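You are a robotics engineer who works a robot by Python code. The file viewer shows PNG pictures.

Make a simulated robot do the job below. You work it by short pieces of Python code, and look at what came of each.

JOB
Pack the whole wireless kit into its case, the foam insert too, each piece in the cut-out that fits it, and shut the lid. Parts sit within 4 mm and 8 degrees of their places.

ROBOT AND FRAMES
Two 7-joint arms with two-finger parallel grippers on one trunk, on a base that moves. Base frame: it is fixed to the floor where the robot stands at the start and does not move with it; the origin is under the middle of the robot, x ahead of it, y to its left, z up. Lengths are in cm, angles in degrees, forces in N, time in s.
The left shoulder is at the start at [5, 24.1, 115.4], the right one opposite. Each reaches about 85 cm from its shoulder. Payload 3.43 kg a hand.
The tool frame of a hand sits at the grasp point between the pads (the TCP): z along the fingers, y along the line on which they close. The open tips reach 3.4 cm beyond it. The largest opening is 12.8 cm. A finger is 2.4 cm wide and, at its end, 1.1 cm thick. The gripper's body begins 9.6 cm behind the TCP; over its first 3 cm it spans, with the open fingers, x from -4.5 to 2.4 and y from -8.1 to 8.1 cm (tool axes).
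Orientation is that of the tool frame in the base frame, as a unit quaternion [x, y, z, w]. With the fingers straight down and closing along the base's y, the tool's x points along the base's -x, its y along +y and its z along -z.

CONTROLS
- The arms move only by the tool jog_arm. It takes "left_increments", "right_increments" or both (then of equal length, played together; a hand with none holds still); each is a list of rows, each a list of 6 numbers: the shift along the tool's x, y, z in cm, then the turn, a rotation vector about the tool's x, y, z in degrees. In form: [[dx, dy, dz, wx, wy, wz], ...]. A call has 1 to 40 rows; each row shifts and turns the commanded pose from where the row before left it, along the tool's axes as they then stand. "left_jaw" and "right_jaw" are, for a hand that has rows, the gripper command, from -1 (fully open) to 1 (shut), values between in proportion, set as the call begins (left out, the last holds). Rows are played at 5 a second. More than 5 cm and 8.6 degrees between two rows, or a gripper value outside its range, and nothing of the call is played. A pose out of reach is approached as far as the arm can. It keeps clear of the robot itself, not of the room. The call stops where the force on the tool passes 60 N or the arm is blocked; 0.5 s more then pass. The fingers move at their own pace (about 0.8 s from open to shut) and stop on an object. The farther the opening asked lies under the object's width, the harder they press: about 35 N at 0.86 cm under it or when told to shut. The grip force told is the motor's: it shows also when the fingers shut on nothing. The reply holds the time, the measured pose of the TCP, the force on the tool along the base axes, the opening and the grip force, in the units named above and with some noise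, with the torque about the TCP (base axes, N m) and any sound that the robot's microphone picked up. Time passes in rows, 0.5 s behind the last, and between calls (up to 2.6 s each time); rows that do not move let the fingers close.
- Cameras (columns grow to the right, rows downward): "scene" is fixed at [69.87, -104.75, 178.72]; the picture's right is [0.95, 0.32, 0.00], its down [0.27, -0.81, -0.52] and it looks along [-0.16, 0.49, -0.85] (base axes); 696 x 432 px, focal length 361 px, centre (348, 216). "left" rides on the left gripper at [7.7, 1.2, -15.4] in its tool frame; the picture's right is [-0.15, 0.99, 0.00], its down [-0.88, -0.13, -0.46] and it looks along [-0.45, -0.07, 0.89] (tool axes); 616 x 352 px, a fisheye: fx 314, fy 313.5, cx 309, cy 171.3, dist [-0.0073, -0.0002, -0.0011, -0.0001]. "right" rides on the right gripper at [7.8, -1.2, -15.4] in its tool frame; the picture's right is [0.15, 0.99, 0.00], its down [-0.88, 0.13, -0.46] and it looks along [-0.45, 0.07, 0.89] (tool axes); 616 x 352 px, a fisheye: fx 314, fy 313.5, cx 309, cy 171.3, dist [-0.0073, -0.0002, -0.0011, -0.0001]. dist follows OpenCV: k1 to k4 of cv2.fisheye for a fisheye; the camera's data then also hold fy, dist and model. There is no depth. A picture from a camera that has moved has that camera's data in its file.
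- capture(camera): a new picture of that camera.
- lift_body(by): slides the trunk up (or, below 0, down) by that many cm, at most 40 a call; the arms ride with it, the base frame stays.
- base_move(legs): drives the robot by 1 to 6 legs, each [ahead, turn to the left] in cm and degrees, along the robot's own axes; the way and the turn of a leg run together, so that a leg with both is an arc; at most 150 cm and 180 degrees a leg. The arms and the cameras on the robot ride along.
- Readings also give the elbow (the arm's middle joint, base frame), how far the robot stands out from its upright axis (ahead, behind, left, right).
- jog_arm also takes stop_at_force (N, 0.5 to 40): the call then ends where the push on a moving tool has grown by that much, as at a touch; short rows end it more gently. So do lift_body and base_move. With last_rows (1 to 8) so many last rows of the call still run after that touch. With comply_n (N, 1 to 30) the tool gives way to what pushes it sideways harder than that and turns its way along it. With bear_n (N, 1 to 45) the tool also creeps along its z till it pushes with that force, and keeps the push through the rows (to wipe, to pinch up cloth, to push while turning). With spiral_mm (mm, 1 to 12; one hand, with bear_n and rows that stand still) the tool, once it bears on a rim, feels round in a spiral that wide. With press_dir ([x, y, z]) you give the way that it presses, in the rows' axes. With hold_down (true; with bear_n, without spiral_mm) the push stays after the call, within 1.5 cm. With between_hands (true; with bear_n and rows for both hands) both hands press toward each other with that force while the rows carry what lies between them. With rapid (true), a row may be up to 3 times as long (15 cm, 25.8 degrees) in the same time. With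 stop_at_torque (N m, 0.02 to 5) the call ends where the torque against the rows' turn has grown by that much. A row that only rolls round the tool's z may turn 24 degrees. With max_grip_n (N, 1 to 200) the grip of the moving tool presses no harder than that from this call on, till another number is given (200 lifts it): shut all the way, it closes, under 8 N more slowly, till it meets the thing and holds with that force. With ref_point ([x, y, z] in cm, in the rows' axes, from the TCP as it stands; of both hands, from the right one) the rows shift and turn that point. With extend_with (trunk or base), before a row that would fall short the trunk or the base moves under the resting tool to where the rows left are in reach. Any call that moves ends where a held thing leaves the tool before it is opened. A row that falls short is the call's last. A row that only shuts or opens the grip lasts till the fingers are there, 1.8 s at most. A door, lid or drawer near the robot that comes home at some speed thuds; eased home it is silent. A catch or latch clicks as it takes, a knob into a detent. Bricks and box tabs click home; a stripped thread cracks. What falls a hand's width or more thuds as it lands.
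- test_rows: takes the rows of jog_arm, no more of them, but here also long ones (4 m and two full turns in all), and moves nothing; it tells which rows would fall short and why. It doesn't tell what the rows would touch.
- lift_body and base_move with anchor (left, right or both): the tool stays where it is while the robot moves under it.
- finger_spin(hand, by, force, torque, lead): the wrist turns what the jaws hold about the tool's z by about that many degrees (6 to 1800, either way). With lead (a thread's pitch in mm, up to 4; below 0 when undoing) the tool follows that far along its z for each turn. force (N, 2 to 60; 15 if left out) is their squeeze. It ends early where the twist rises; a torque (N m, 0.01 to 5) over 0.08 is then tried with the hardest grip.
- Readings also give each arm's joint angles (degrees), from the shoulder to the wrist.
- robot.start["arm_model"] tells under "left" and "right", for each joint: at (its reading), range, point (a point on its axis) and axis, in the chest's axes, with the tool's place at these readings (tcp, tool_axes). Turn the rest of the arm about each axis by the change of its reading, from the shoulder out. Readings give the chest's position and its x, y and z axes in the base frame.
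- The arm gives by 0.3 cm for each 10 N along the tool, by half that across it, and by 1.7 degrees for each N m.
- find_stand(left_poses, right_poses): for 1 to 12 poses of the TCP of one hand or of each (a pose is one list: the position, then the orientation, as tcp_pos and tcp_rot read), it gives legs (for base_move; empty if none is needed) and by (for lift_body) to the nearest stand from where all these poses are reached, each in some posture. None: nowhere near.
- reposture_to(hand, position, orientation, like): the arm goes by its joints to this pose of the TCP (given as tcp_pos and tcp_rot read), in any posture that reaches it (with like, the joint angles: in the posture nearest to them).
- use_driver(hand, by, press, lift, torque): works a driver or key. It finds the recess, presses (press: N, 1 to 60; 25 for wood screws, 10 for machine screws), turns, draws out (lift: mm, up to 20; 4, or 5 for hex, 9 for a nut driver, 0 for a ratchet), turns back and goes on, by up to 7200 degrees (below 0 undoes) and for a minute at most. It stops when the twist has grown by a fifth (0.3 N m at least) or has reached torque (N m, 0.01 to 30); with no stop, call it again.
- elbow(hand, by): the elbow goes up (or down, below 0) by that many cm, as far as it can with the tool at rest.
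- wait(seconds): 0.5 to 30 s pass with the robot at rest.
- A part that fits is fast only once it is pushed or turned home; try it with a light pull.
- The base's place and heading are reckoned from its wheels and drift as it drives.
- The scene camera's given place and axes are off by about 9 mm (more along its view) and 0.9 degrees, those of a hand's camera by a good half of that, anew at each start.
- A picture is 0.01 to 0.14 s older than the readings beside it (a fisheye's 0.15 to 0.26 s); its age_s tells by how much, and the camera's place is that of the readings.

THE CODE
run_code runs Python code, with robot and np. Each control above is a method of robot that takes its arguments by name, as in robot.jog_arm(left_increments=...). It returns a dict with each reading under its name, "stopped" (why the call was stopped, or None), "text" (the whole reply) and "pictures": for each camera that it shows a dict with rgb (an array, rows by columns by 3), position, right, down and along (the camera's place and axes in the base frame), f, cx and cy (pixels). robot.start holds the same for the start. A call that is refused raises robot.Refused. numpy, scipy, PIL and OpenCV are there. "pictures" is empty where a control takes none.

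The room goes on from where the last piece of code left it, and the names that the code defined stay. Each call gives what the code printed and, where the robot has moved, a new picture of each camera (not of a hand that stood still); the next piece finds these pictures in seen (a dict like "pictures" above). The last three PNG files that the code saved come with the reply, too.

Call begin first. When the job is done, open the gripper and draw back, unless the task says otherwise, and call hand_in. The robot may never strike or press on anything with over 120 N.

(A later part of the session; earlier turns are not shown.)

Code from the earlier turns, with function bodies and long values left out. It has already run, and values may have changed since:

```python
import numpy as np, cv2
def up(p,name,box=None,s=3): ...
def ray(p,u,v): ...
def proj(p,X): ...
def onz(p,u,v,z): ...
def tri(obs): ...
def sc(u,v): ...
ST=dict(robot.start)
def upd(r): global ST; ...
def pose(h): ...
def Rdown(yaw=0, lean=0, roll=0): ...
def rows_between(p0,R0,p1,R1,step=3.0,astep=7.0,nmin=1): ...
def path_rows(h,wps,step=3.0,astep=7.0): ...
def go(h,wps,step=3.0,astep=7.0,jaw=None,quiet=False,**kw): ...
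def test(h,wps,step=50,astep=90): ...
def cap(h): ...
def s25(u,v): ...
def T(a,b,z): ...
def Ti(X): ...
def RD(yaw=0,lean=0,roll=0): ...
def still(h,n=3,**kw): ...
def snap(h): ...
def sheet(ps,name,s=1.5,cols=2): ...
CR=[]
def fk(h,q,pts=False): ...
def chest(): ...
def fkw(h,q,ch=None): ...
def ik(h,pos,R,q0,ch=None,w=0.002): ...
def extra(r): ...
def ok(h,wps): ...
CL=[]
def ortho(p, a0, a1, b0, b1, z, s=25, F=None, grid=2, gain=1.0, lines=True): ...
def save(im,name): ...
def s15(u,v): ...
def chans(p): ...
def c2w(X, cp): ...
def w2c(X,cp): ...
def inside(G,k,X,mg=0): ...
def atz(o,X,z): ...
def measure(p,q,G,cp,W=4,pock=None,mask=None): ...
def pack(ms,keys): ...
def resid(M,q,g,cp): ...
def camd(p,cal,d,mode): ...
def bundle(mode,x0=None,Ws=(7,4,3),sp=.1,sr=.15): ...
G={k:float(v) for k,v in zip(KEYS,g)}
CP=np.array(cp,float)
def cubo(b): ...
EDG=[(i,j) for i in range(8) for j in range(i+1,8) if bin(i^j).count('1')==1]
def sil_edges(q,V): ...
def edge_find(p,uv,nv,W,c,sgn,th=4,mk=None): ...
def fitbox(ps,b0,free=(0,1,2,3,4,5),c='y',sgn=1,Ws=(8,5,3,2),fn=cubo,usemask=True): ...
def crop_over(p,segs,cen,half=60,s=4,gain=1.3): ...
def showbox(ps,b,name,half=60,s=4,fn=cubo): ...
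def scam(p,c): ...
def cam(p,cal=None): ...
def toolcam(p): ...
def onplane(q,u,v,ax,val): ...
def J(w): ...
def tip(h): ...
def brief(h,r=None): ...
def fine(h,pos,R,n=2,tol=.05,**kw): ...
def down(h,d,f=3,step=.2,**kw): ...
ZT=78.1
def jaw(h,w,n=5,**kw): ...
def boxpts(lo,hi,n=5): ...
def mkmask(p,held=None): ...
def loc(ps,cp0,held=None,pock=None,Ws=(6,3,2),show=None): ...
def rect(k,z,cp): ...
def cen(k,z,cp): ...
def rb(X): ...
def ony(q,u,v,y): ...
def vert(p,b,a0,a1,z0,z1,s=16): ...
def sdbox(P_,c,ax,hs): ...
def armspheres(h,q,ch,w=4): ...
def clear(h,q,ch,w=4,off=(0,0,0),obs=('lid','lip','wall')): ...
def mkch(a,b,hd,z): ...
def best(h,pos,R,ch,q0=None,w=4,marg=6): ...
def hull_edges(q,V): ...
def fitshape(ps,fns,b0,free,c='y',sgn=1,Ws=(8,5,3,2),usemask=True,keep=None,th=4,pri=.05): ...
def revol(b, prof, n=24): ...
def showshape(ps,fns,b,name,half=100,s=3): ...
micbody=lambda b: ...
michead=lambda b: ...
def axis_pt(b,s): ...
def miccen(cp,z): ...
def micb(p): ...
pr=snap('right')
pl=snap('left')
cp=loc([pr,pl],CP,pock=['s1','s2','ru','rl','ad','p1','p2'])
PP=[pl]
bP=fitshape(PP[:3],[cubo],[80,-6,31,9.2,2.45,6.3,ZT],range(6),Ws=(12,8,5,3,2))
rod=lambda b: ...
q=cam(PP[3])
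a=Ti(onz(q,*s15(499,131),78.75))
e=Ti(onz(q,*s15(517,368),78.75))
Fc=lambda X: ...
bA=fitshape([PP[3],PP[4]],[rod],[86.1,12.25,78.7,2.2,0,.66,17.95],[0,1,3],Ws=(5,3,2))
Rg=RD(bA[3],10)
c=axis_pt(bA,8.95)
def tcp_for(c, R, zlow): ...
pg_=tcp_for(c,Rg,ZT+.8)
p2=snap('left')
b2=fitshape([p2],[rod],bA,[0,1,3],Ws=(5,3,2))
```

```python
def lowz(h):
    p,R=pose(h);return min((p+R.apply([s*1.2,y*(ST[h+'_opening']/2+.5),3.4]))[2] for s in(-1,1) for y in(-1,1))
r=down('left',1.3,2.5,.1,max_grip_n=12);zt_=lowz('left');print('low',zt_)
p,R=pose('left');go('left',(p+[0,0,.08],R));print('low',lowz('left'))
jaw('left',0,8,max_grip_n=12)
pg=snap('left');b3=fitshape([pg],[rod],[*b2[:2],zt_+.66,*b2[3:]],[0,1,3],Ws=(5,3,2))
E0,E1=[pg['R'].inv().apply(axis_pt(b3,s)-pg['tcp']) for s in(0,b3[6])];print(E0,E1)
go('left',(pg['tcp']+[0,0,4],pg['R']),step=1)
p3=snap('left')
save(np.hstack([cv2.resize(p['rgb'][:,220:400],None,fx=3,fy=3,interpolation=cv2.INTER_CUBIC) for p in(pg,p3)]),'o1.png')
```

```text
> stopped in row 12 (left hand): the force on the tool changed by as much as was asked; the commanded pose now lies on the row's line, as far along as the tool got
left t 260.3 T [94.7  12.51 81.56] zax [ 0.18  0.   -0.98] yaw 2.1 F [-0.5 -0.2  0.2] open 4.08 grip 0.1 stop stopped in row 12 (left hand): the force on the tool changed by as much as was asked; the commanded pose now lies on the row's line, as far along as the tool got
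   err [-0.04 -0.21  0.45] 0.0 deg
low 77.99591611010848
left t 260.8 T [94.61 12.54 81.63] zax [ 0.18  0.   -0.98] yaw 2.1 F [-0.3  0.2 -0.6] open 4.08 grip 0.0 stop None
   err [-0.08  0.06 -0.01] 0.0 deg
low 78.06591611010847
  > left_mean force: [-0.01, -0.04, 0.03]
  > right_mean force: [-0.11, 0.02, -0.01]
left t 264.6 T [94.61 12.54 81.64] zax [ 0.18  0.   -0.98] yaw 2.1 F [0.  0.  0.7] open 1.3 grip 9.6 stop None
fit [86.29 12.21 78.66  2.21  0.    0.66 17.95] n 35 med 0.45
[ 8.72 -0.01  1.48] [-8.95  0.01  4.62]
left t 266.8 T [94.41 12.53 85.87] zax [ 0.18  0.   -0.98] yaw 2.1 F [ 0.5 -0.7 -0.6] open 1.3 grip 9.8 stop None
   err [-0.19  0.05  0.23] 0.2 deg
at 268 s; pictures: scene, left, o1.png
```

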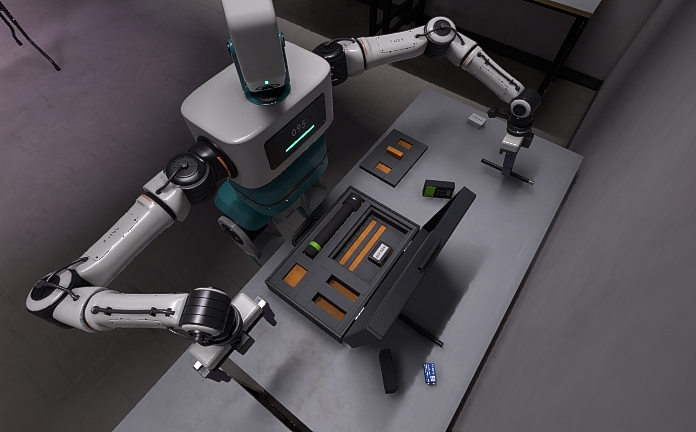

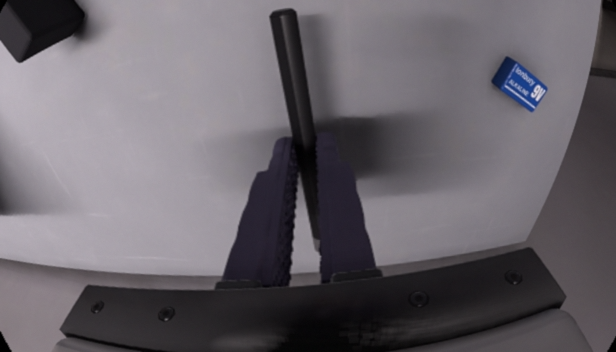

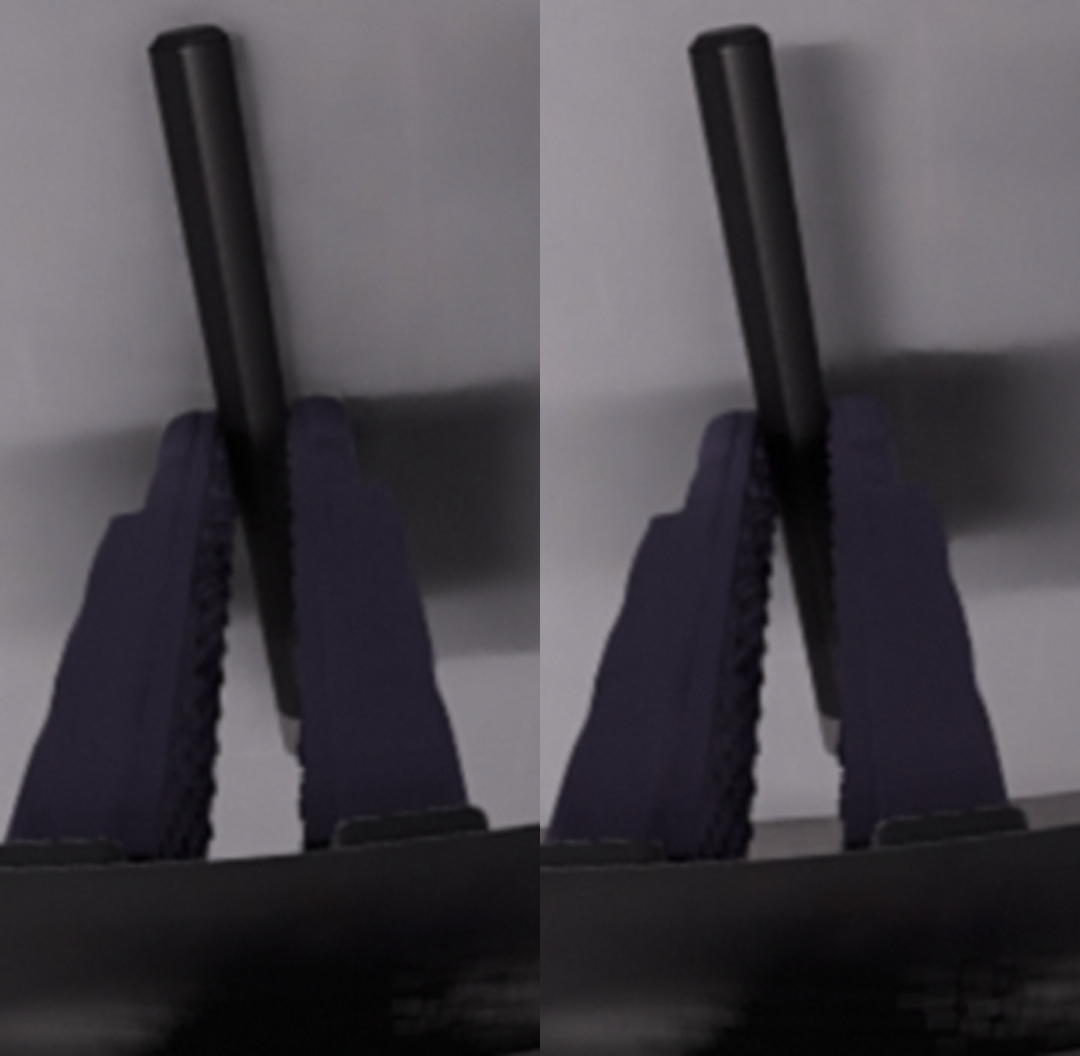

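```python
heldA=[((-9.5,-.8,.5),(9.5,.8,5.4))]
def rodpose(cp,k,z,da=0,yaw=90,E=None):
    e0,e1=E or (E0,E1);d=(e1-e0)/np.linalg.norm(e1-e0)
    lean=np.degrees(np.arcsin(d[2]));R=RD(yaw+cp[2],lean)
    return cen(k,z,cp)+T(da,0,0)-R.apply((e0+e1)/2),R
def rodrep(p,cp,k):
    a,b=[w2c(p['tcp']+p['R'].apply(e),cp) for e in(E0,E1)];print('ends',a,b,'slot a %.2f b %.2f..%.2f'%((G[k+'_a0']+G[k+'_a1'])/2,G[k+'_b0'],G[k+'_b1']))
tg,Rp=rodpose(cp,'s1',88,.15)
wps=[(T(90,12,94),None),(T(74,-4,96),RD(50,10)),(T(70,-20,95),Rp),(tg,Rp)]
if ok('left',wps):
    go('left',wps)
    pl=snap('left');cp=loc(pl,cp,heldA,pock=['s1','s2','ru','rl']);rodrep(pl,cp,'s1')
    tg,Rp=rodpose(cp,'s1',84.8,.15);fine('left',tg,Rp,1)
    tg,Rp=rodpose(cp,'s1',81.5,.15);go('left',(tg,Rp),step=.5,stop_at_force=3)
    pl=snap('left');cp=loc(pl,cp,heldA,pock=['s1','s2','ru','rl']);rodrep(pl,cp,'s1')
    save(crop_over(pl,rect('s1',G['zl'],cp),cen('s1',80,cp),170,3),'o1.png')
```

```text
left t 273.4 T [ 69.28 -36.49  90.86] zax [ 0.    0.18 -0.98] yaw 89.8 F [-0.   0.7 -0.9] open 1.3 grip 9.7 stop None
   err [-0.26  0.17 -0.2 ] 0.4 deg
case [-0.02 -0.09  0.18 -0.1 ] n 79 med 0.07
ends [ 69.32 -44.68  87.96] [ 69.41 -26.73  88.02] slot a 69.50 b -45.19..-26.78
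  > left hand out of reach, approached as far as the arm can: row 1 (row 1: the arm would meet the robot's body; short by 0.4 cm and 0.0 degrees)
left t 274.9 T [ 69.6  -36.51  89.81] zax [ 0.    0.18 -0.98] yaw 89.8 F [-0.2 -0.5 -0.1] open 1.3 grip 9.8 stop None
   err [-0.    0.22  2.12] 0.49 deg
  > left hand out of reach, approached as far as the arm can: row 1 (row 1: the arm would meet the robot's body; short by 0.5 cm and 0.0 degrees)
left t 275.4 T [ 69.43 -36.54  89.68] zax [ 0.    0.18 -0.98] yaw 89.8 F [ 0.5  0.4 -0.5] open 1.3 grip 9.7 stop None
   err [-0.11  0.23  5.29] 0.4 deg
case [-0.06 -0.07  0.2  -0.01] n 77 med 0.06
ends [ 69.49 -44.78  86.67] [ 69.57 -26.83  86.73] slot a 69.50 b -45.19..-26.78
at 276 s; pictures: scene, left, o1.png
```

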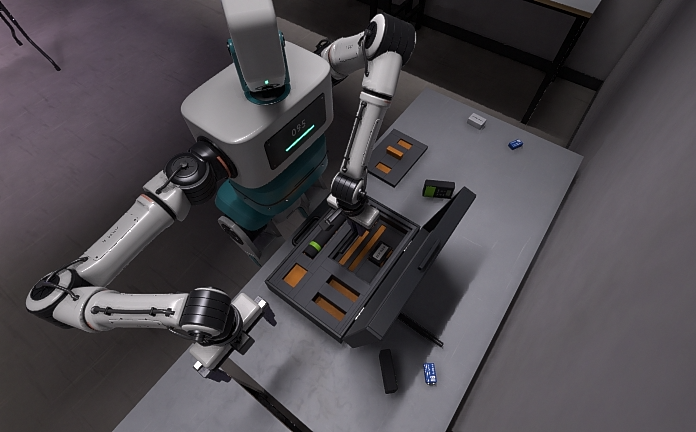

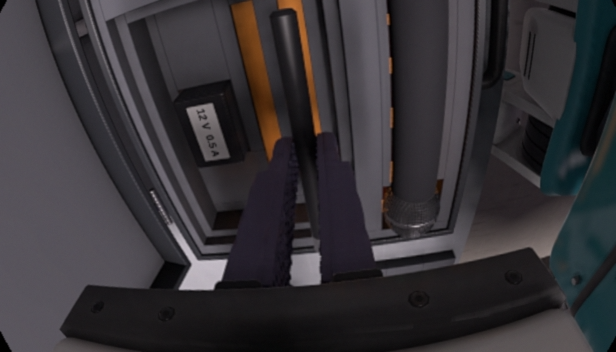

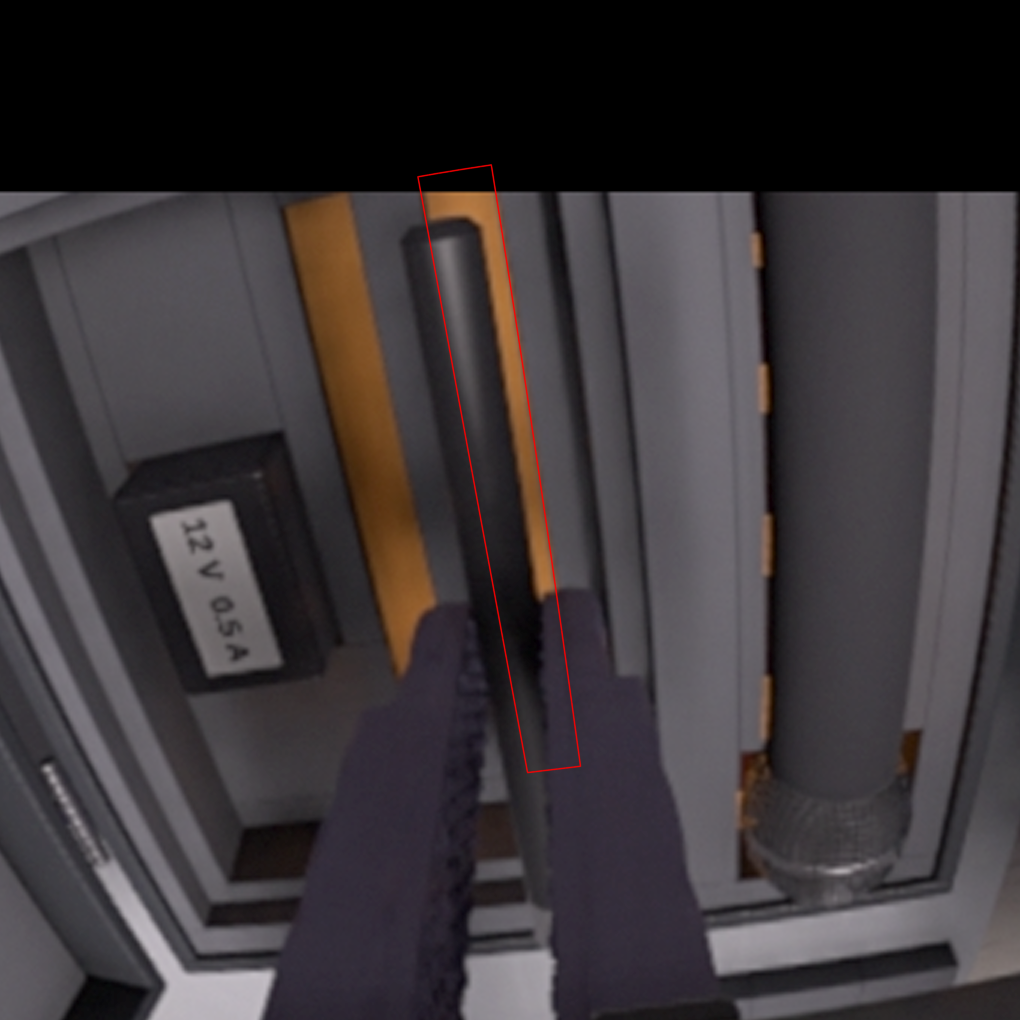

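```python
print(ST['left_joint angles'],Ti(ST['left_elbow']),Ti(ST['chest position']))
tg,Rp=rodpose(cp,'s1',80.4,.15);test('left',(tg,Rp),step=2)
tg2,Rp2=rodpose(cp,'s1',80.4,.15,-90)
test('left',[(T(70,-34,94),RD(90,5)),(T(70,-34,94),RD(0,5)),(tg2+[0,0,10],Rp2),(tg2,Rp2)],step=5,astep=20)
print(ik('left',tg2,Rp2,np.array(ST['left_joint angles'])+[0,0,0,0,0,0,170]))
```

```text
[133.3, -13.3, -131.1, 106.9, 134.0, -50.2, 173.0] [ 65.06 -20.96 135.24] [ 37.06 -36.02 115.45]
left hand would fall short: row 1, 2, 3, 4 (row 1: the arm would meet the robot's body; short by 1.6 cm and 0.0 degrees; another posture of the arm reaches the last pose; with extend_with the robot looks for a place from which the rows are in reach)
every row is in reach
(array([ 117.02,    6.32, -134.09,  119.  ,   96.59,  -33.21,   10.99]), np.float64(0.003497132401525352))
at 276 s; pictures: scene
```

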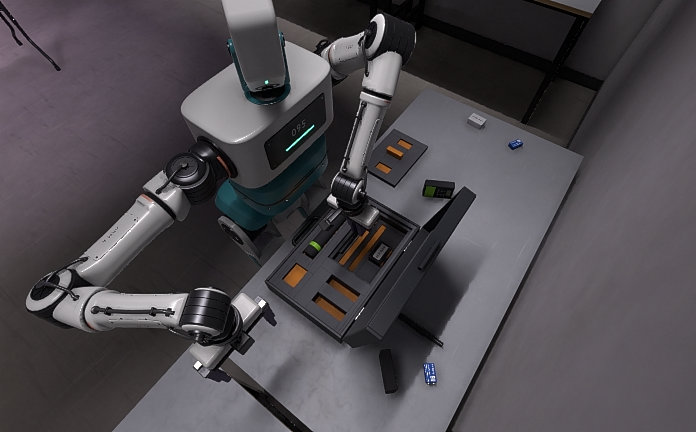

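```python
tg,Rp=rodpose(cp,'s1',88,.15,-90)
go('left',[(T(70,-35,95),RD(85,5)),(T(70,-34,95),RD(0,5)),(tg+[0,0,3],Rp),(tg,Rp)])
pl=snap('left');cp=loc(pl,cp,heldA,pock=['s1','s2','ru','rl','p1']);rodrep(pl,cp,'s1')
tg,Rp=rodpose(cp,'s1',85,.15,-90);fine('left',tg,Rp,2)
pl=snap('left');cp=loc(pl,cp,heldA,pock=['s1','s2','ru','rl','p1']);rodrep(pl,cp,'s1')
print(ST['left_joint angles'])
save(crop_over(pl,rect('s1',G['zl'],cp),cen('s1',82,cp),170,3),'o1.png')
```

```text
left t 282.6 T [ 69.82 -35.36  90.94] zax [-0.   -0.18 -0.98] yaw -89.7 F [0.4 0.  0. ] open 1.3 grip 9.1 stop None
   err [ 0.26 -0.04 -0.03] 0.2 deg
case [0.03 0.07 0.09 0.15] n 123 med 0.15
ends [ 69.82 -27.19  87.99] [ 69.9  -45.14  87.99] slot a 69.50 b -45.19..-26.78
left t 285.0 T [ 69.75 -35.3   88.13] zax [-0.   -0.18 -0.98] yaw -89.7 F [ 0.2 -0.4 -0.3] open 1.3 grip 9.2 stop None
   err [ 0.09 -0.04 -0.  ] 0.22 deg
case [0.04 0.04 0.11 0.09] n 117 med 0.14
ends [ 69.67 -27.01  85.03] [ 69.75 -44.96  85.06] slot a 69.50 b -45.19..-26.78
[110.1, 18.4, -117.5, 121.1, 95.2, -52.7, 8.5]
at 286 s; pictures: scene, left, o1.png
```

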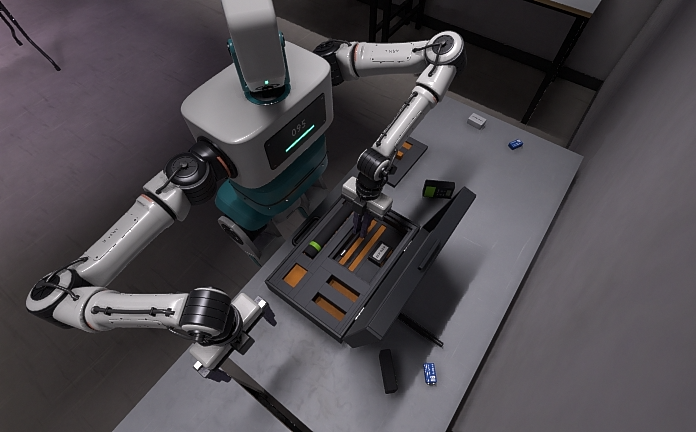

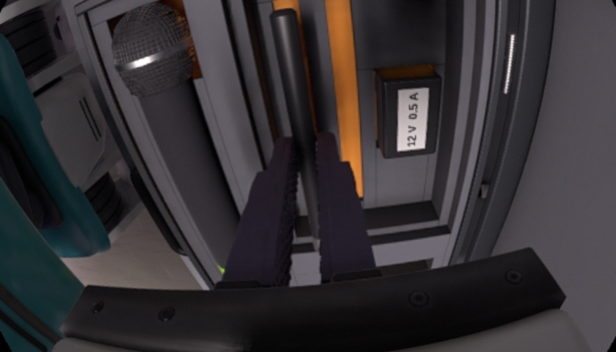

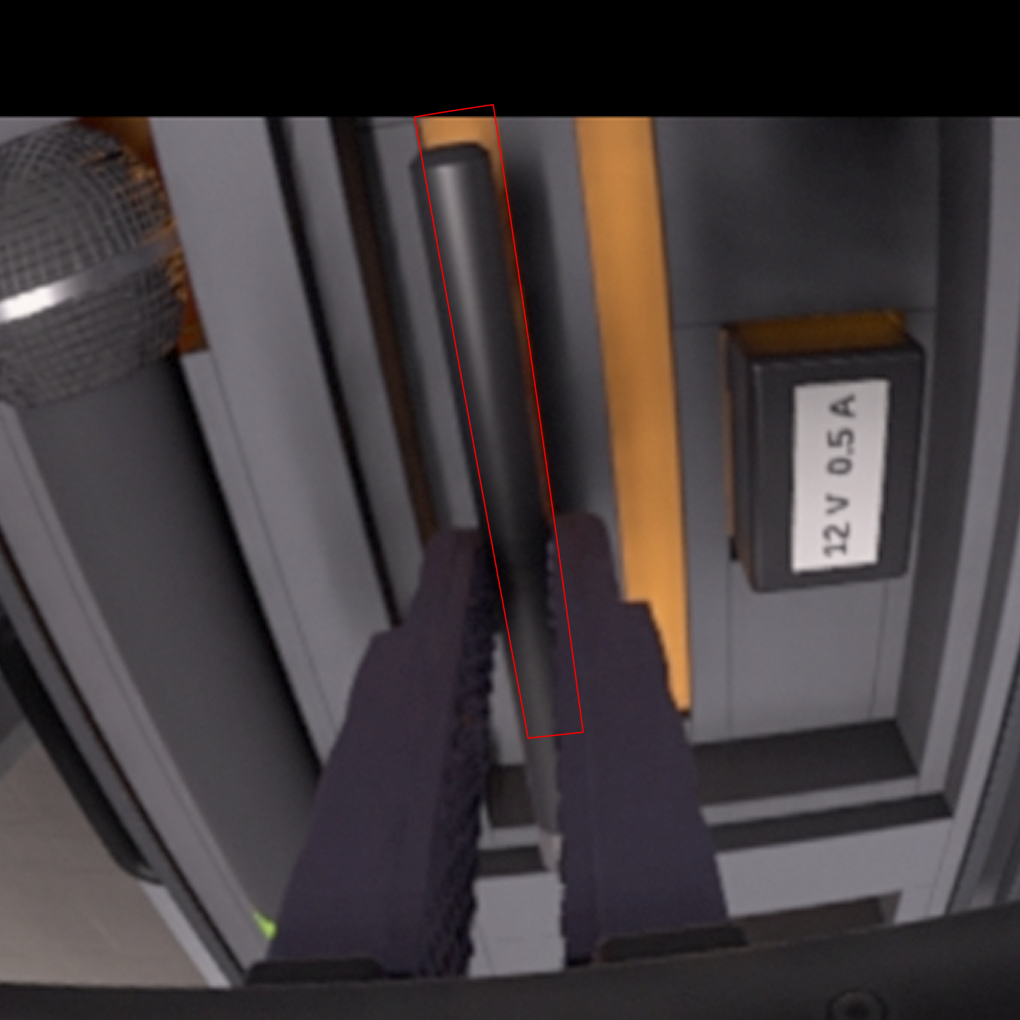

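```python
tg,Rp=rodpose(cp,'s1',81.2,.12,-90);r=go('left',(tg,Rp),step=.5,stop_at_force=3)
pl=snap('left');cp=loc(pl,cp,heldA,pock=['s1','s2','ru','rl','p1']);rodrep(pl,cp,'s1')
if not r['stopped']:
    tg,Rp=rodpose(cp,'s1',80.1,.12,-90);r=go('left',(tg,Rp),step=.1,stop_at_force=3)
    pl=snap('left');cp=loc(pl,cp,heldA,pock=['s1','s2','ru','rl','p1']);rodrep(pl,cp,'s1');print(lowz('left'))
save(crop_over(pl,rect('s1',G['zl'],cp),cen('s1',82,cp),170,3),'o1.png')
```

```text
left t 288.0 T [ 69.7  -35.44  84.38] zax [ 0.   -0.17 -0.98] yaw -90.0 F [ 0.1  0.3 -1. ] open 1.3 grip 9.3 stop None
   err [ 0.01 -0.15  0.11] 0.1 deg
case [ 0.15 -0.02  0.18  0.09] n 96 med 0.11
ends [ 69.59 -27.09  81.3 ] [ 69.57 -45.04  81.27] slot a 69.50 b -45.19..-26.78
  > stopped in row 10 (left hand): the force on the tool changed by as much as was asked; the commanded pose now lies on the row's line, as far along as the tool got
left t 291.6 T [ 69.63 -35.37  83.62] zax [ 0.   -0.17 -0.98] yaw -90.0 F [-0.8 -0.   0.5] open 1.3 grip 9.5 stop stopped in row 10 (left hand): the force on the tool changed by as much as was asked; the commanded pose now lies on the row's line, as far along as the tool got
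   err [-0.11  0.03  0.44] 0.2 deg
case [ 0.05 -0.02  0.19  0.14] n 86 med 0.09
ends [ 69.62 -27.02  80.51] [ 69.59 -44.97  80.48] slot a 69.50 b -45.19..-26.78
80.06198095931892
at 293 s; pictures: scene, left, o1.png
```

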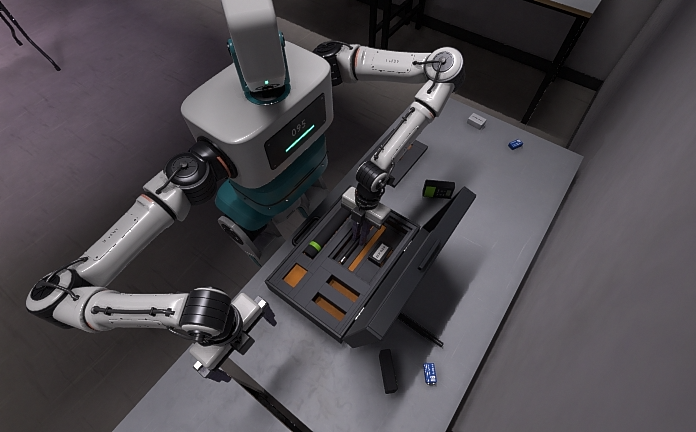

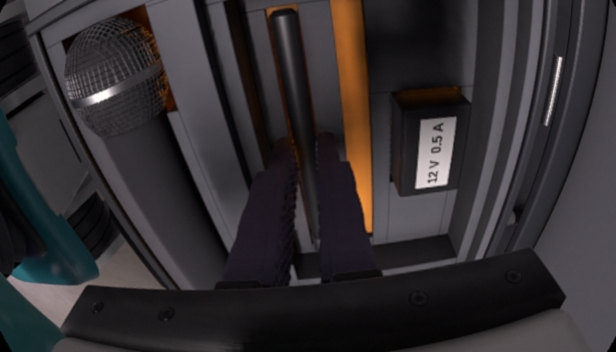

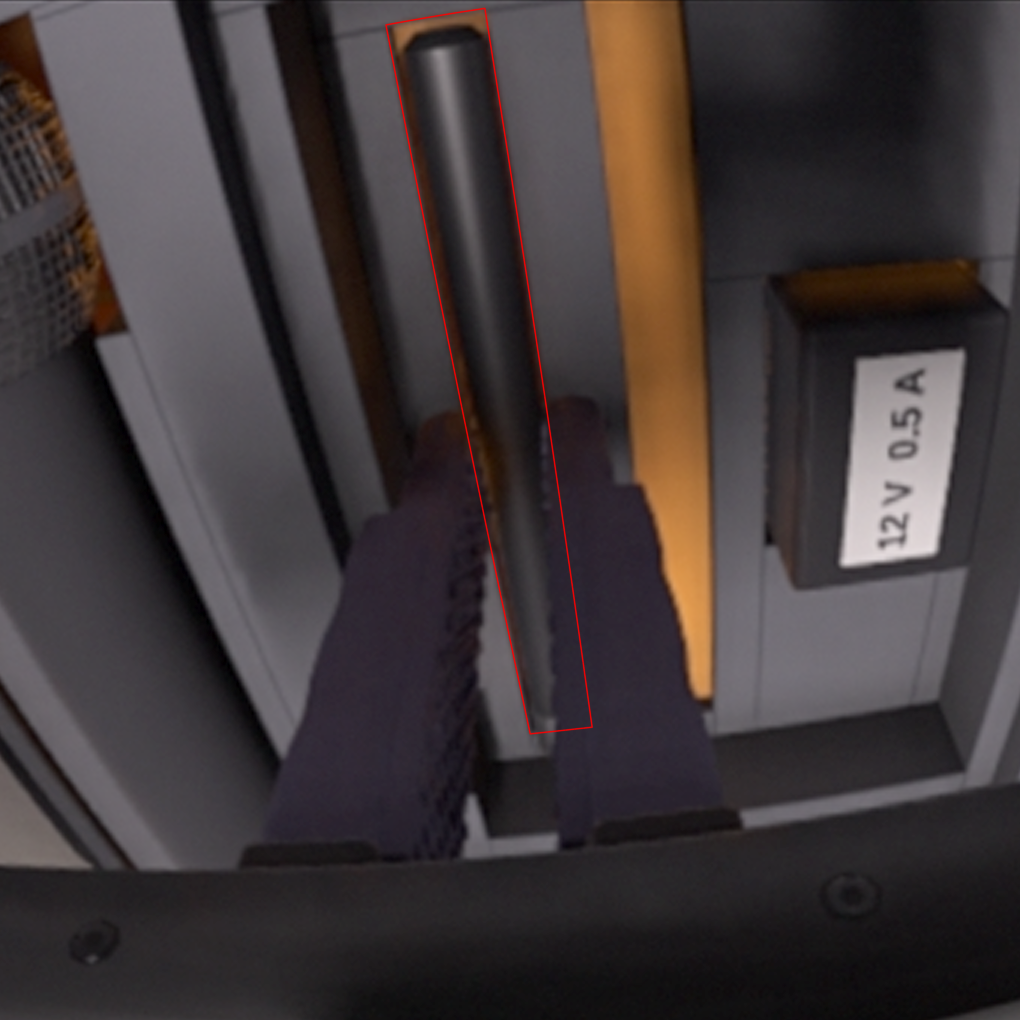

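```python
jaw('left',1.85,6)
p,R=pose('left');go('left',(p+[0,0,2],R),step=.5);go('left',(p+[0,0,9],R),step=2)
go('left',(T(73,-34,96),RD(-10)),jaw=-1)
pl=snap('left');cp=loc(pl,cp,pock=['s2','ru','rl','p1'])
t=Ti(c2w([69.5,-27.01,G['s1_z']+.65],cp));b=np.array([*t,-90+cp[2],0,.66,17.95])
showshape([pl],[rod],b,'o1.png',130,5)
```

```text
> left_mean force: [0.06, -0.02, 0.02]
  > right_mean force: [-0.03, -0.05, -0.04]
left t 294.4 T [ 69.63 -35.38  83.62] zax [ 0.   -0.17 -0.98] yaw -90.0 F [1.9 0.4 0.4] open 1.81 grip 0.0 stop None
left t 295.6 T [ 69.58 -35.32  85.72] zax [ 0.   -0.17 -0.98] yaw -90.0 F [-0.2 -0.1  0.5] open 1.81 grip 0.1 stop None
   err [-0.03  0.07  0.1 ] 0.1 deg
left t 296.7 T [ 69.44 -35.42  92.63] zax [ 0.   -0.17 -0.98] yaw -90.0 F [-0.8 -0.2  0.1] open 1.81 grip 0.2 stop None
   err [-0.19  0.02  0.01] 0.2 deg
left t 299.6 T [ 73.16 -34.01  95.83] zax [-0. -0. -1.] yaw -9.8 F [ 0.4 -0.3 -0.9] open 12.77 grip 0.1 stop None
   err [ 0.15 -0.06 -0.17] 0.3 deg
case [-0.02 -0.01  0.17 -0.1 ] n 141 med 0.06
at 301 s; pictures: scene, left, o1.png
```

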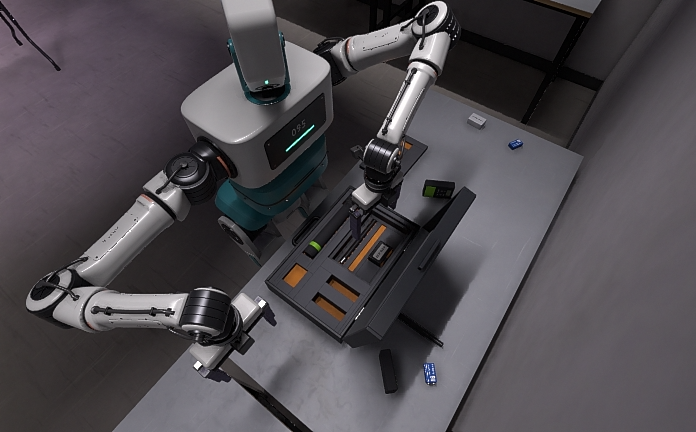

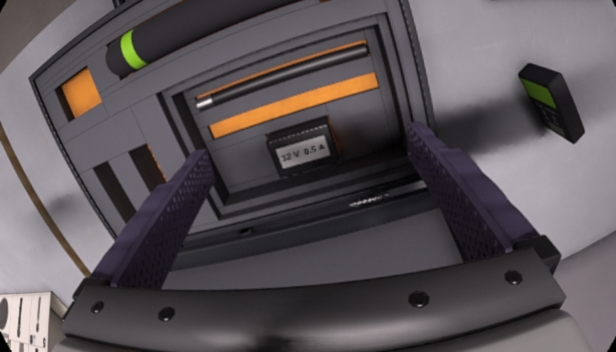

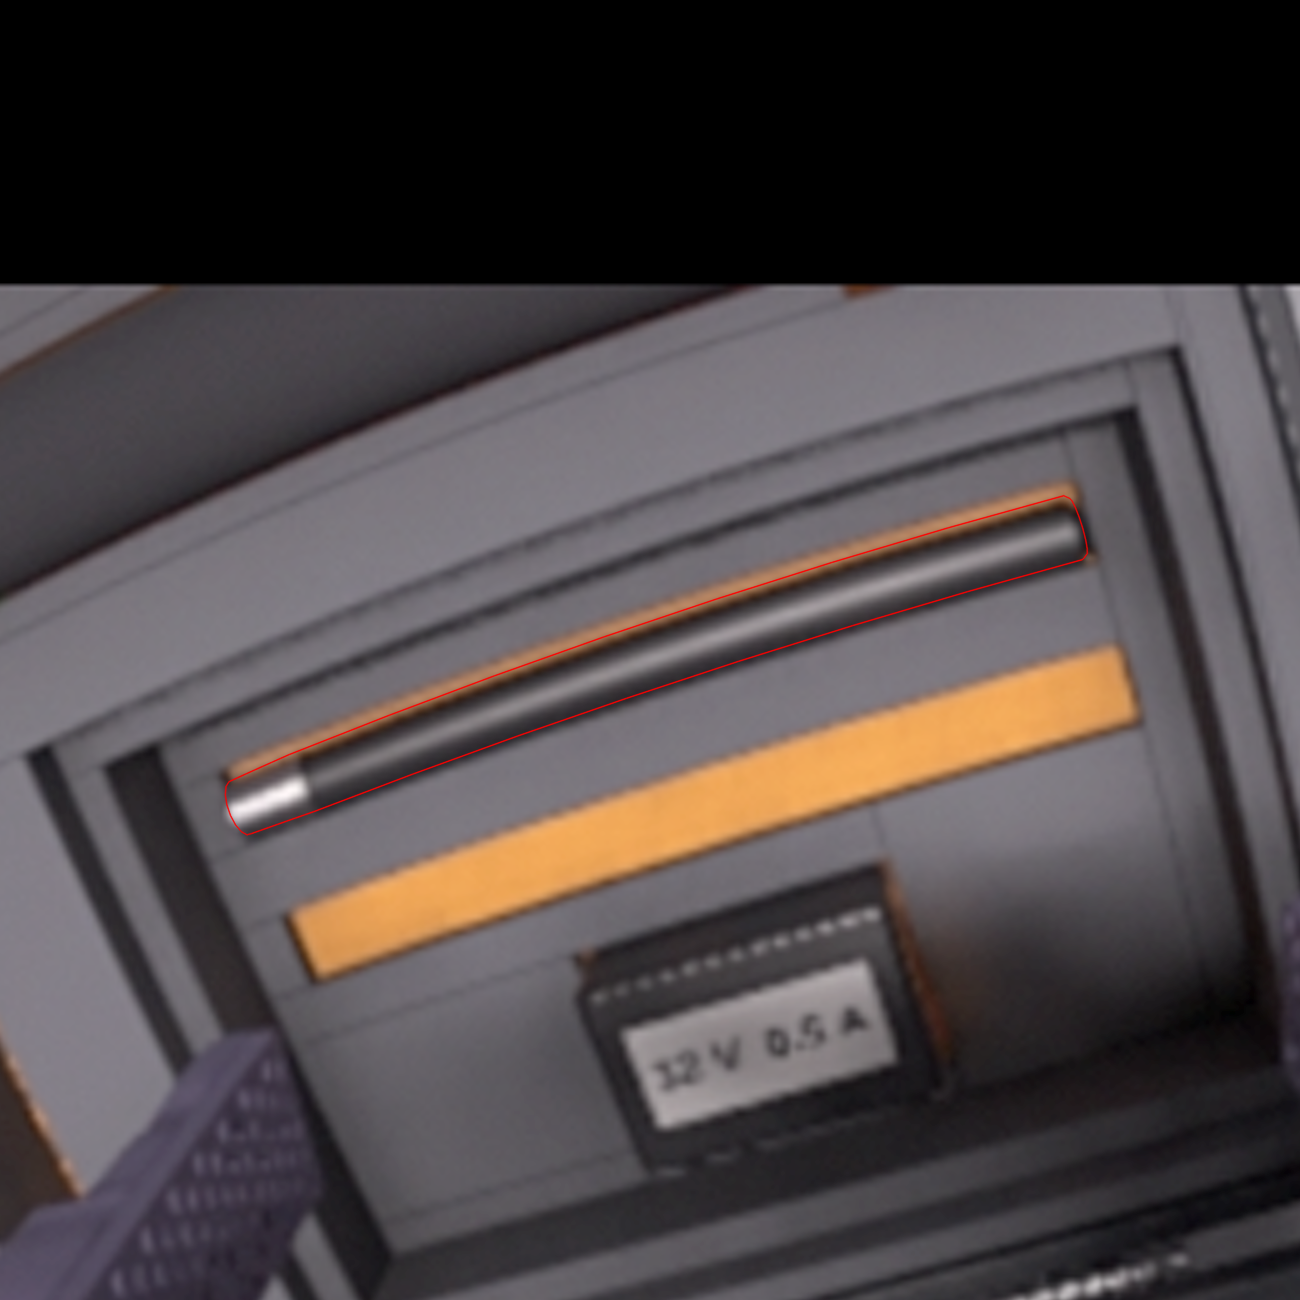

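```python
go('left',[(T(74,-14,97),RD(10)),(T(*bP[:2],92),RD(bP[2]))],jaw=J(6.5))
p1=snap('left');b1=fitshape([p1],[cubo],bP,[0,1,2],Ws=(6,3,2))
if np.linalg.norm(b1[:2]-bP[:2])<.6:
    tg=T(*b1[:2],ZT+4.15+3.4);go('left',(tg,RD(b1[2])),step=1,stop_at_force=4);fine('left',tg,RD(b1[2]),1)
p2=snap('left');b2=fitshape([p1,p2],[cubo],b1,[0,1,2,3,4,5],Ws=(4,3,2))
showbox([p1,p2],b2,'o1.png',110,3)
up(CL[1],'o2.png',(510,110,616,240),6)
```

```text
left t 303.3 T [80.16 -5.98 92.32] zax [ 0.  0. -1.] yaw 29.0 F [ 0.4  0.  -0.6] open 9.15 grip 0.2 stop None
   err [ 0.2  -0.12  0.32] 0.3 deg
fit [80.05 -5.98 29.14  9.33  2.55  5.96 78.1 ] n 59 med 0.41
left t 308.2 T [79.97 -5.91 85.55] zax [-0. -0. -1.] yaw 29.0 F [-0.6 -0.1 -0.4] open 7.03 grip 0.1 stop None
   err [-0.05  0.1  -0.1 ] 0.2 deg
left t 308.7 T [80.05 -6.05 85.57] zax [-0. -0. -1.] yaw 29.0 F [-0.6  0.5  0.3] open 6.54 grip 0.0 stop None
   err [ 0.01 -0.06 -0.08] 0.20 deg
fit [79.96 -5.97 28.82  9.18  2.54  6.3  78.1 ] n 115 med 0.32
at 310 s; pictures: scene, left, o1.png, o2.png
```

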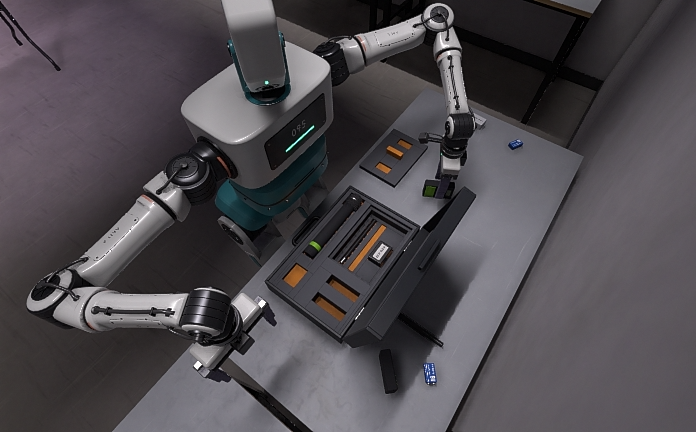

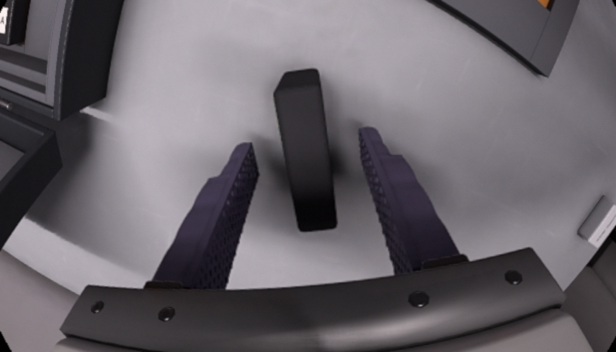

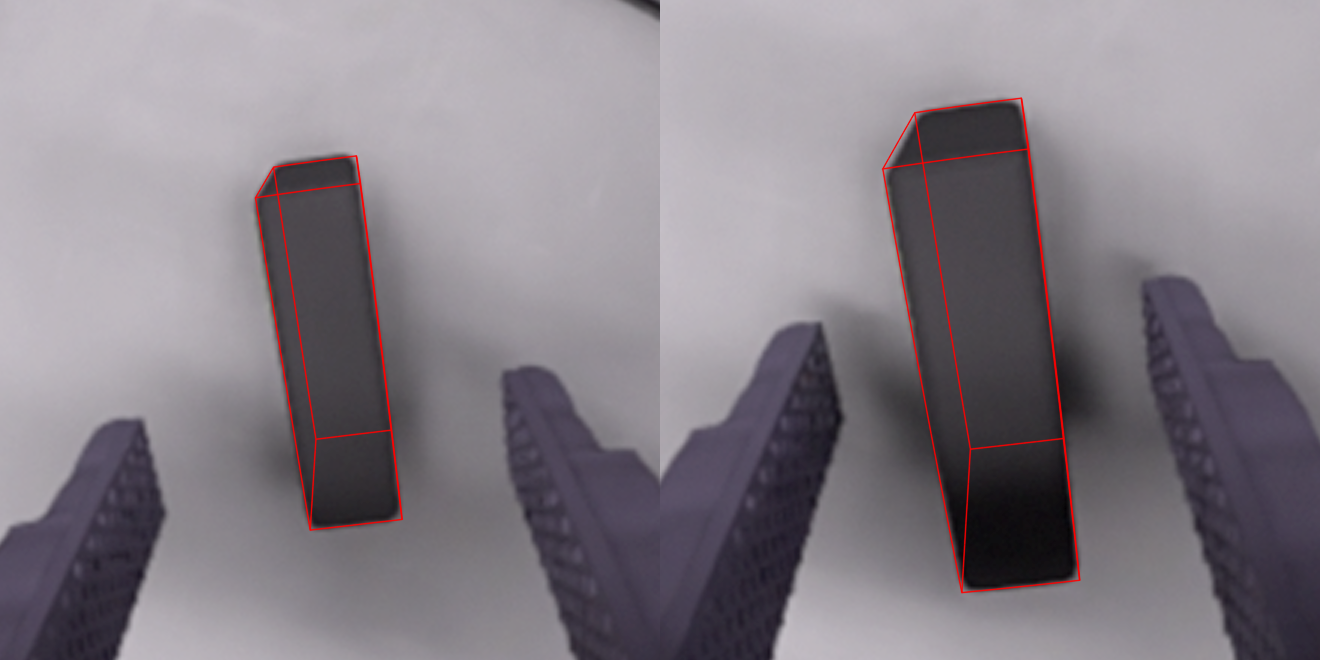

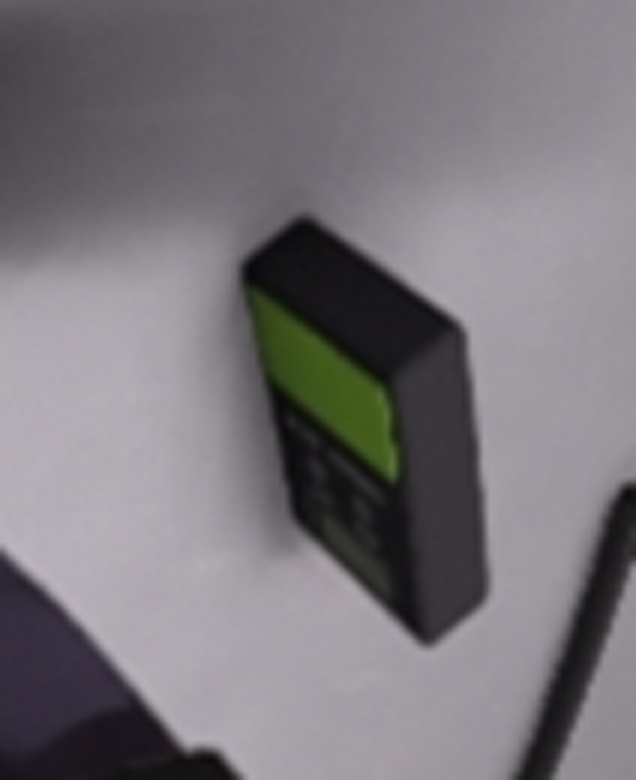

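```python
jaw('left',0,8,max_grip_n=15)
pg=snap('left');b3=fitshape([pg],[cubo],b2,[0,1,2],Ws=(4,3,2))
inh=pg['R'].inv().apply(T(b3[0],b3[1],ZT-.03)-pg['tcp']);print(inh)
heldP=[((-4.8,-1.4,1),(4.8,1.4,7.6))]
def rep(p,cp,k,inh): 
    x=w2c(p['tcp']+p['R'].apply(inh),cp);y=Ti(p['R'].apply([0,1,0]));print('offset',x-[(G[k+'_a0']+G[k+'_a1'])/2,(G[k+'_b0']+G[k+'_b1'])/2,G[k+'_z']],'yaw %.2f'%(np.degrees(np.arctan2(-y[0],y[1]))-cp[2]),'z axis',Ti(p['R'].apply([0,0,1])))
Rp=RD(cp[2]);tg=cen('p1',G['zt']+3,cp)-Rp.apply(inh)
wps=[(pg['tcp']+[0,0,12],None),(T(73,-14,98),RD(10)),(T(73,-45,97),RD(0)),(tg,Rp)]
if ok('left',wps+[(tg-[0,0,7],Rp)]):
    go('left',wps)
    pl=snap('left');cp=loc(pl,cp,heldP,pock=['s2','ru','rl','p1','p2','ad']);rep(pl,cp,'p1',inh)
    tg=cen('p1',G['zt']+.6,cp)-Rp.apply(inh);fine('left',tg,Rp,2)
    pl=snap('left');cp=loc(pl,cp,heldP,pock=['s2','ru','rl','p1','p2','ad']);rep(pl,cp,'p1',inh)
    V=pl['tcp']+pl['R'].apply(inh+np.array([[i*4.62,j*1.26,-k*6.3] for i in(-1,1) for j in(-1,1) for k in(0,1)]))
    save(crop_over(pl,rect('p1',G['zt'],cp)+[(V[i],V[j]) for i,j in EDG],cen('p1',86,cp),120,4),'o1.png')
```

```text
> left_mean force: [-0.09, 0.07, 0.04]
  > right_mean force: [0.07, -0.05, 0.04]
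left t 313.7 T [80.05 -6.04 85.58] zax [-0. -0. -1.] yaw 29.0 F [ 0.2 -0.   0.2] open 2.54 grip 13.9 stop None
fit [79.99 -6.02 29.14  9.18  2.54  6.3  78.1 ] n 40 med 0.15
[0.03 0.04 7.51]
left t 319.6 T [ 75.69 -51.86  94.15] zax [ 0.  0. -1.] yaw 0.1 F [ 0.4 -0.2 -1. ] open 2.54 grip 13.2 stop None
   err [ 0.23 -0.05 -0.17] 0.2 deg
case [0.03 0.09 0.26 0.03] n 145 med 0.11
offset [ 0.21 -0.05  6.53] yaw -0.12 z axis [ 0.  0. -1.]
left t 321.8 T [ 75.38 -51.81  92.02] zax [-0.  0. -1.] yaw 0.5 F [-0.  -0.2 -0.6] open 2.54 grip 13.3 stop None
   err [-0.14 -0.04 -0.03] 0.44 deg
case [-0.11  0.08  0.22  0.1 ] n 140 med 0.12
offset [0.01 0.02 4.3 ] yaw 0.26 z axis [-0.  0. -1.]
at 323 s; pictures: scene, left, o1.png
```

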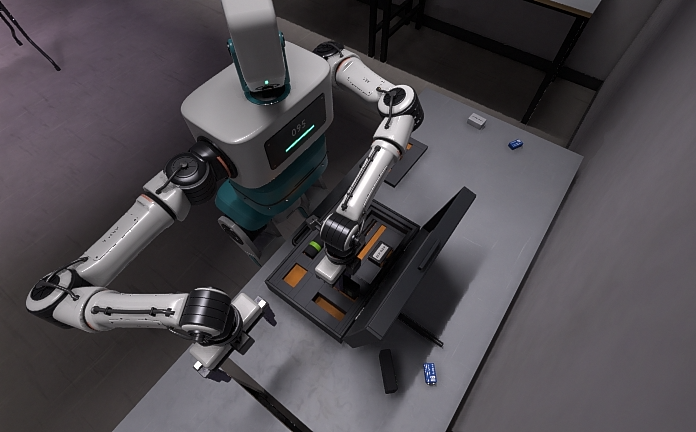

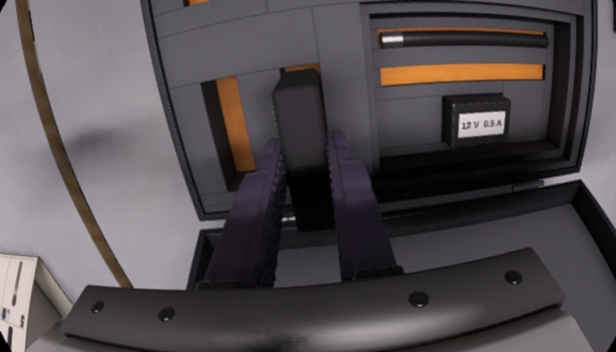

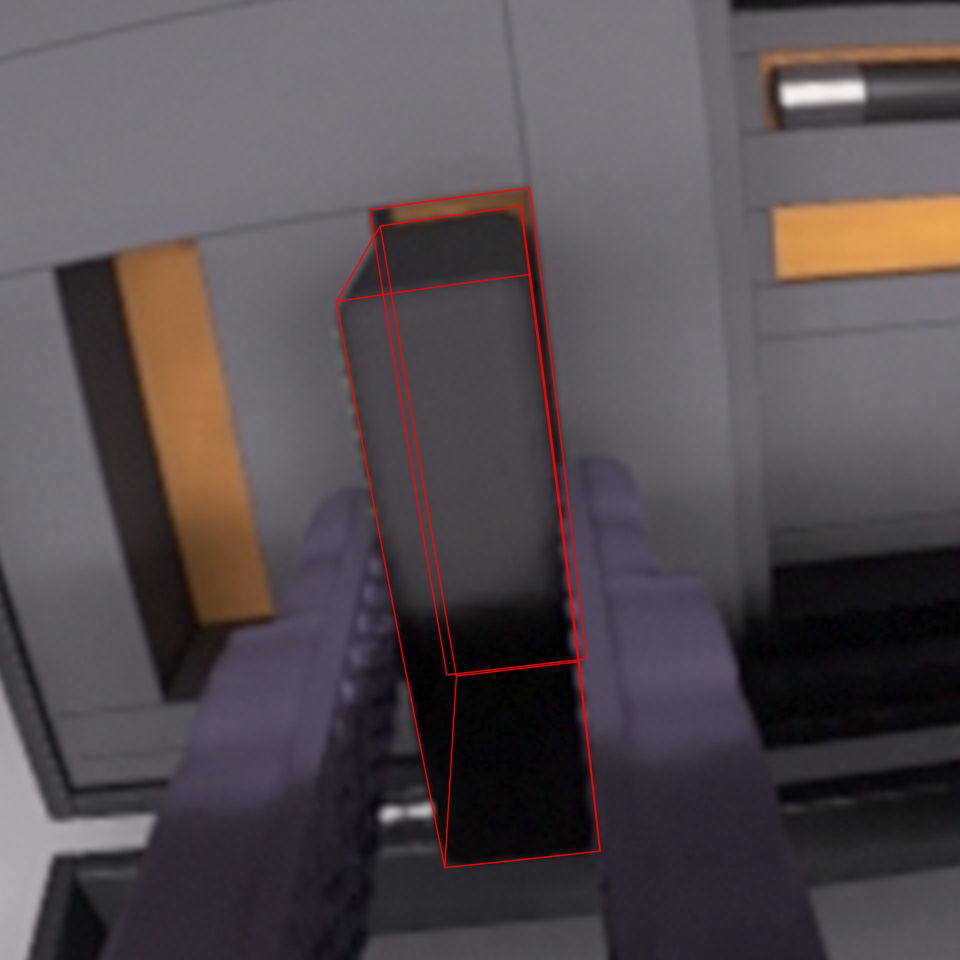

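```python
r=down('left',4.7,4,.2)
pl=snap('left');cp=loc(pl,cp,heldP,pock=['s2','ru','rl','p2','ad']);rep(pl,cp,'p1',inh)
zb=w2c(pl['tcp']+pl['R'].apply(inh),cp)[2]
if zb<G['p1_z']+.5:
    jaw('left',4,5);p,R=pose('left');go('left',(p+[0,0,8],R),step=2)
    go('left',(T(72,-44,97),RD(-10)),jaw=-1)
    pl=snap('left');cp=loc(pl,cp,pock=['s2','ru','rl','p2','ad'])
    c=Ti(cen('p1',G['p1_z'],cp));showbox([pl],[c[0],c[1],cp[2],9.2,2.52,6.3,c[2]],'o1.png',80,5)
```

```text
> stopped in row 24 (left hand): the force on the tool changed by as much as was asked; the commanded pose now lies on the row's line, as far along as the tool got
left t 328.0 T [ 75.34 -51.67  87.71] zax [-0.  0. -1.] yaw 0.5 F [ 0.3 -0.1  0.2] open 2.54 grip 13.8 stop stopped in row 24 (left hand): the force on the tool changed by as much as was asked; the commanded pose now lies on the row's line, as far along as the tool got
   err [-0.04  0.14  0.38] 0.0 deg
case [-0.08  0.1   0.2   0.11] n 113 med 0.14
offset [-0.09  0.13 -0.02] yaw 0.28 z axis [-0.  0. -1.]
  > left_mean force: [0.1, 0.01, 0.02]
  > right_mean force: [-0.34, -0.1, 0.16]
left t 330.6 T [ 75.33 -51.67  87.71] zax [-0.  0. -1.] yaw 0.5 F [ 0.2  0.3 -1. ] open 3.96 grip 0.0 stop None
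left t 331.8 T [ 75.34 -51.75  95.96] zax [-0.  0. -1.] yaw 0.5 F [ 0.   0.2 -0.1] open 3.96 grip 0.1 stop None
   err [-0.02 -0.08  0.25] 0.2 deg
left t 332.9 T [ 71.92 -44.09  96.88] zax [-0.   -0.01 -1.  ] yaw -10.2 F [-0.8  0.6 -0.4] open 12.71 grip 0.1 stop None
   err [-0.11 -0.06 -0.12] 0.5 deg
case [-0.16 -0.05  0.14  0.02] n 168 med 0.08
at 334 s; pictures: scene, left, o1.png
```

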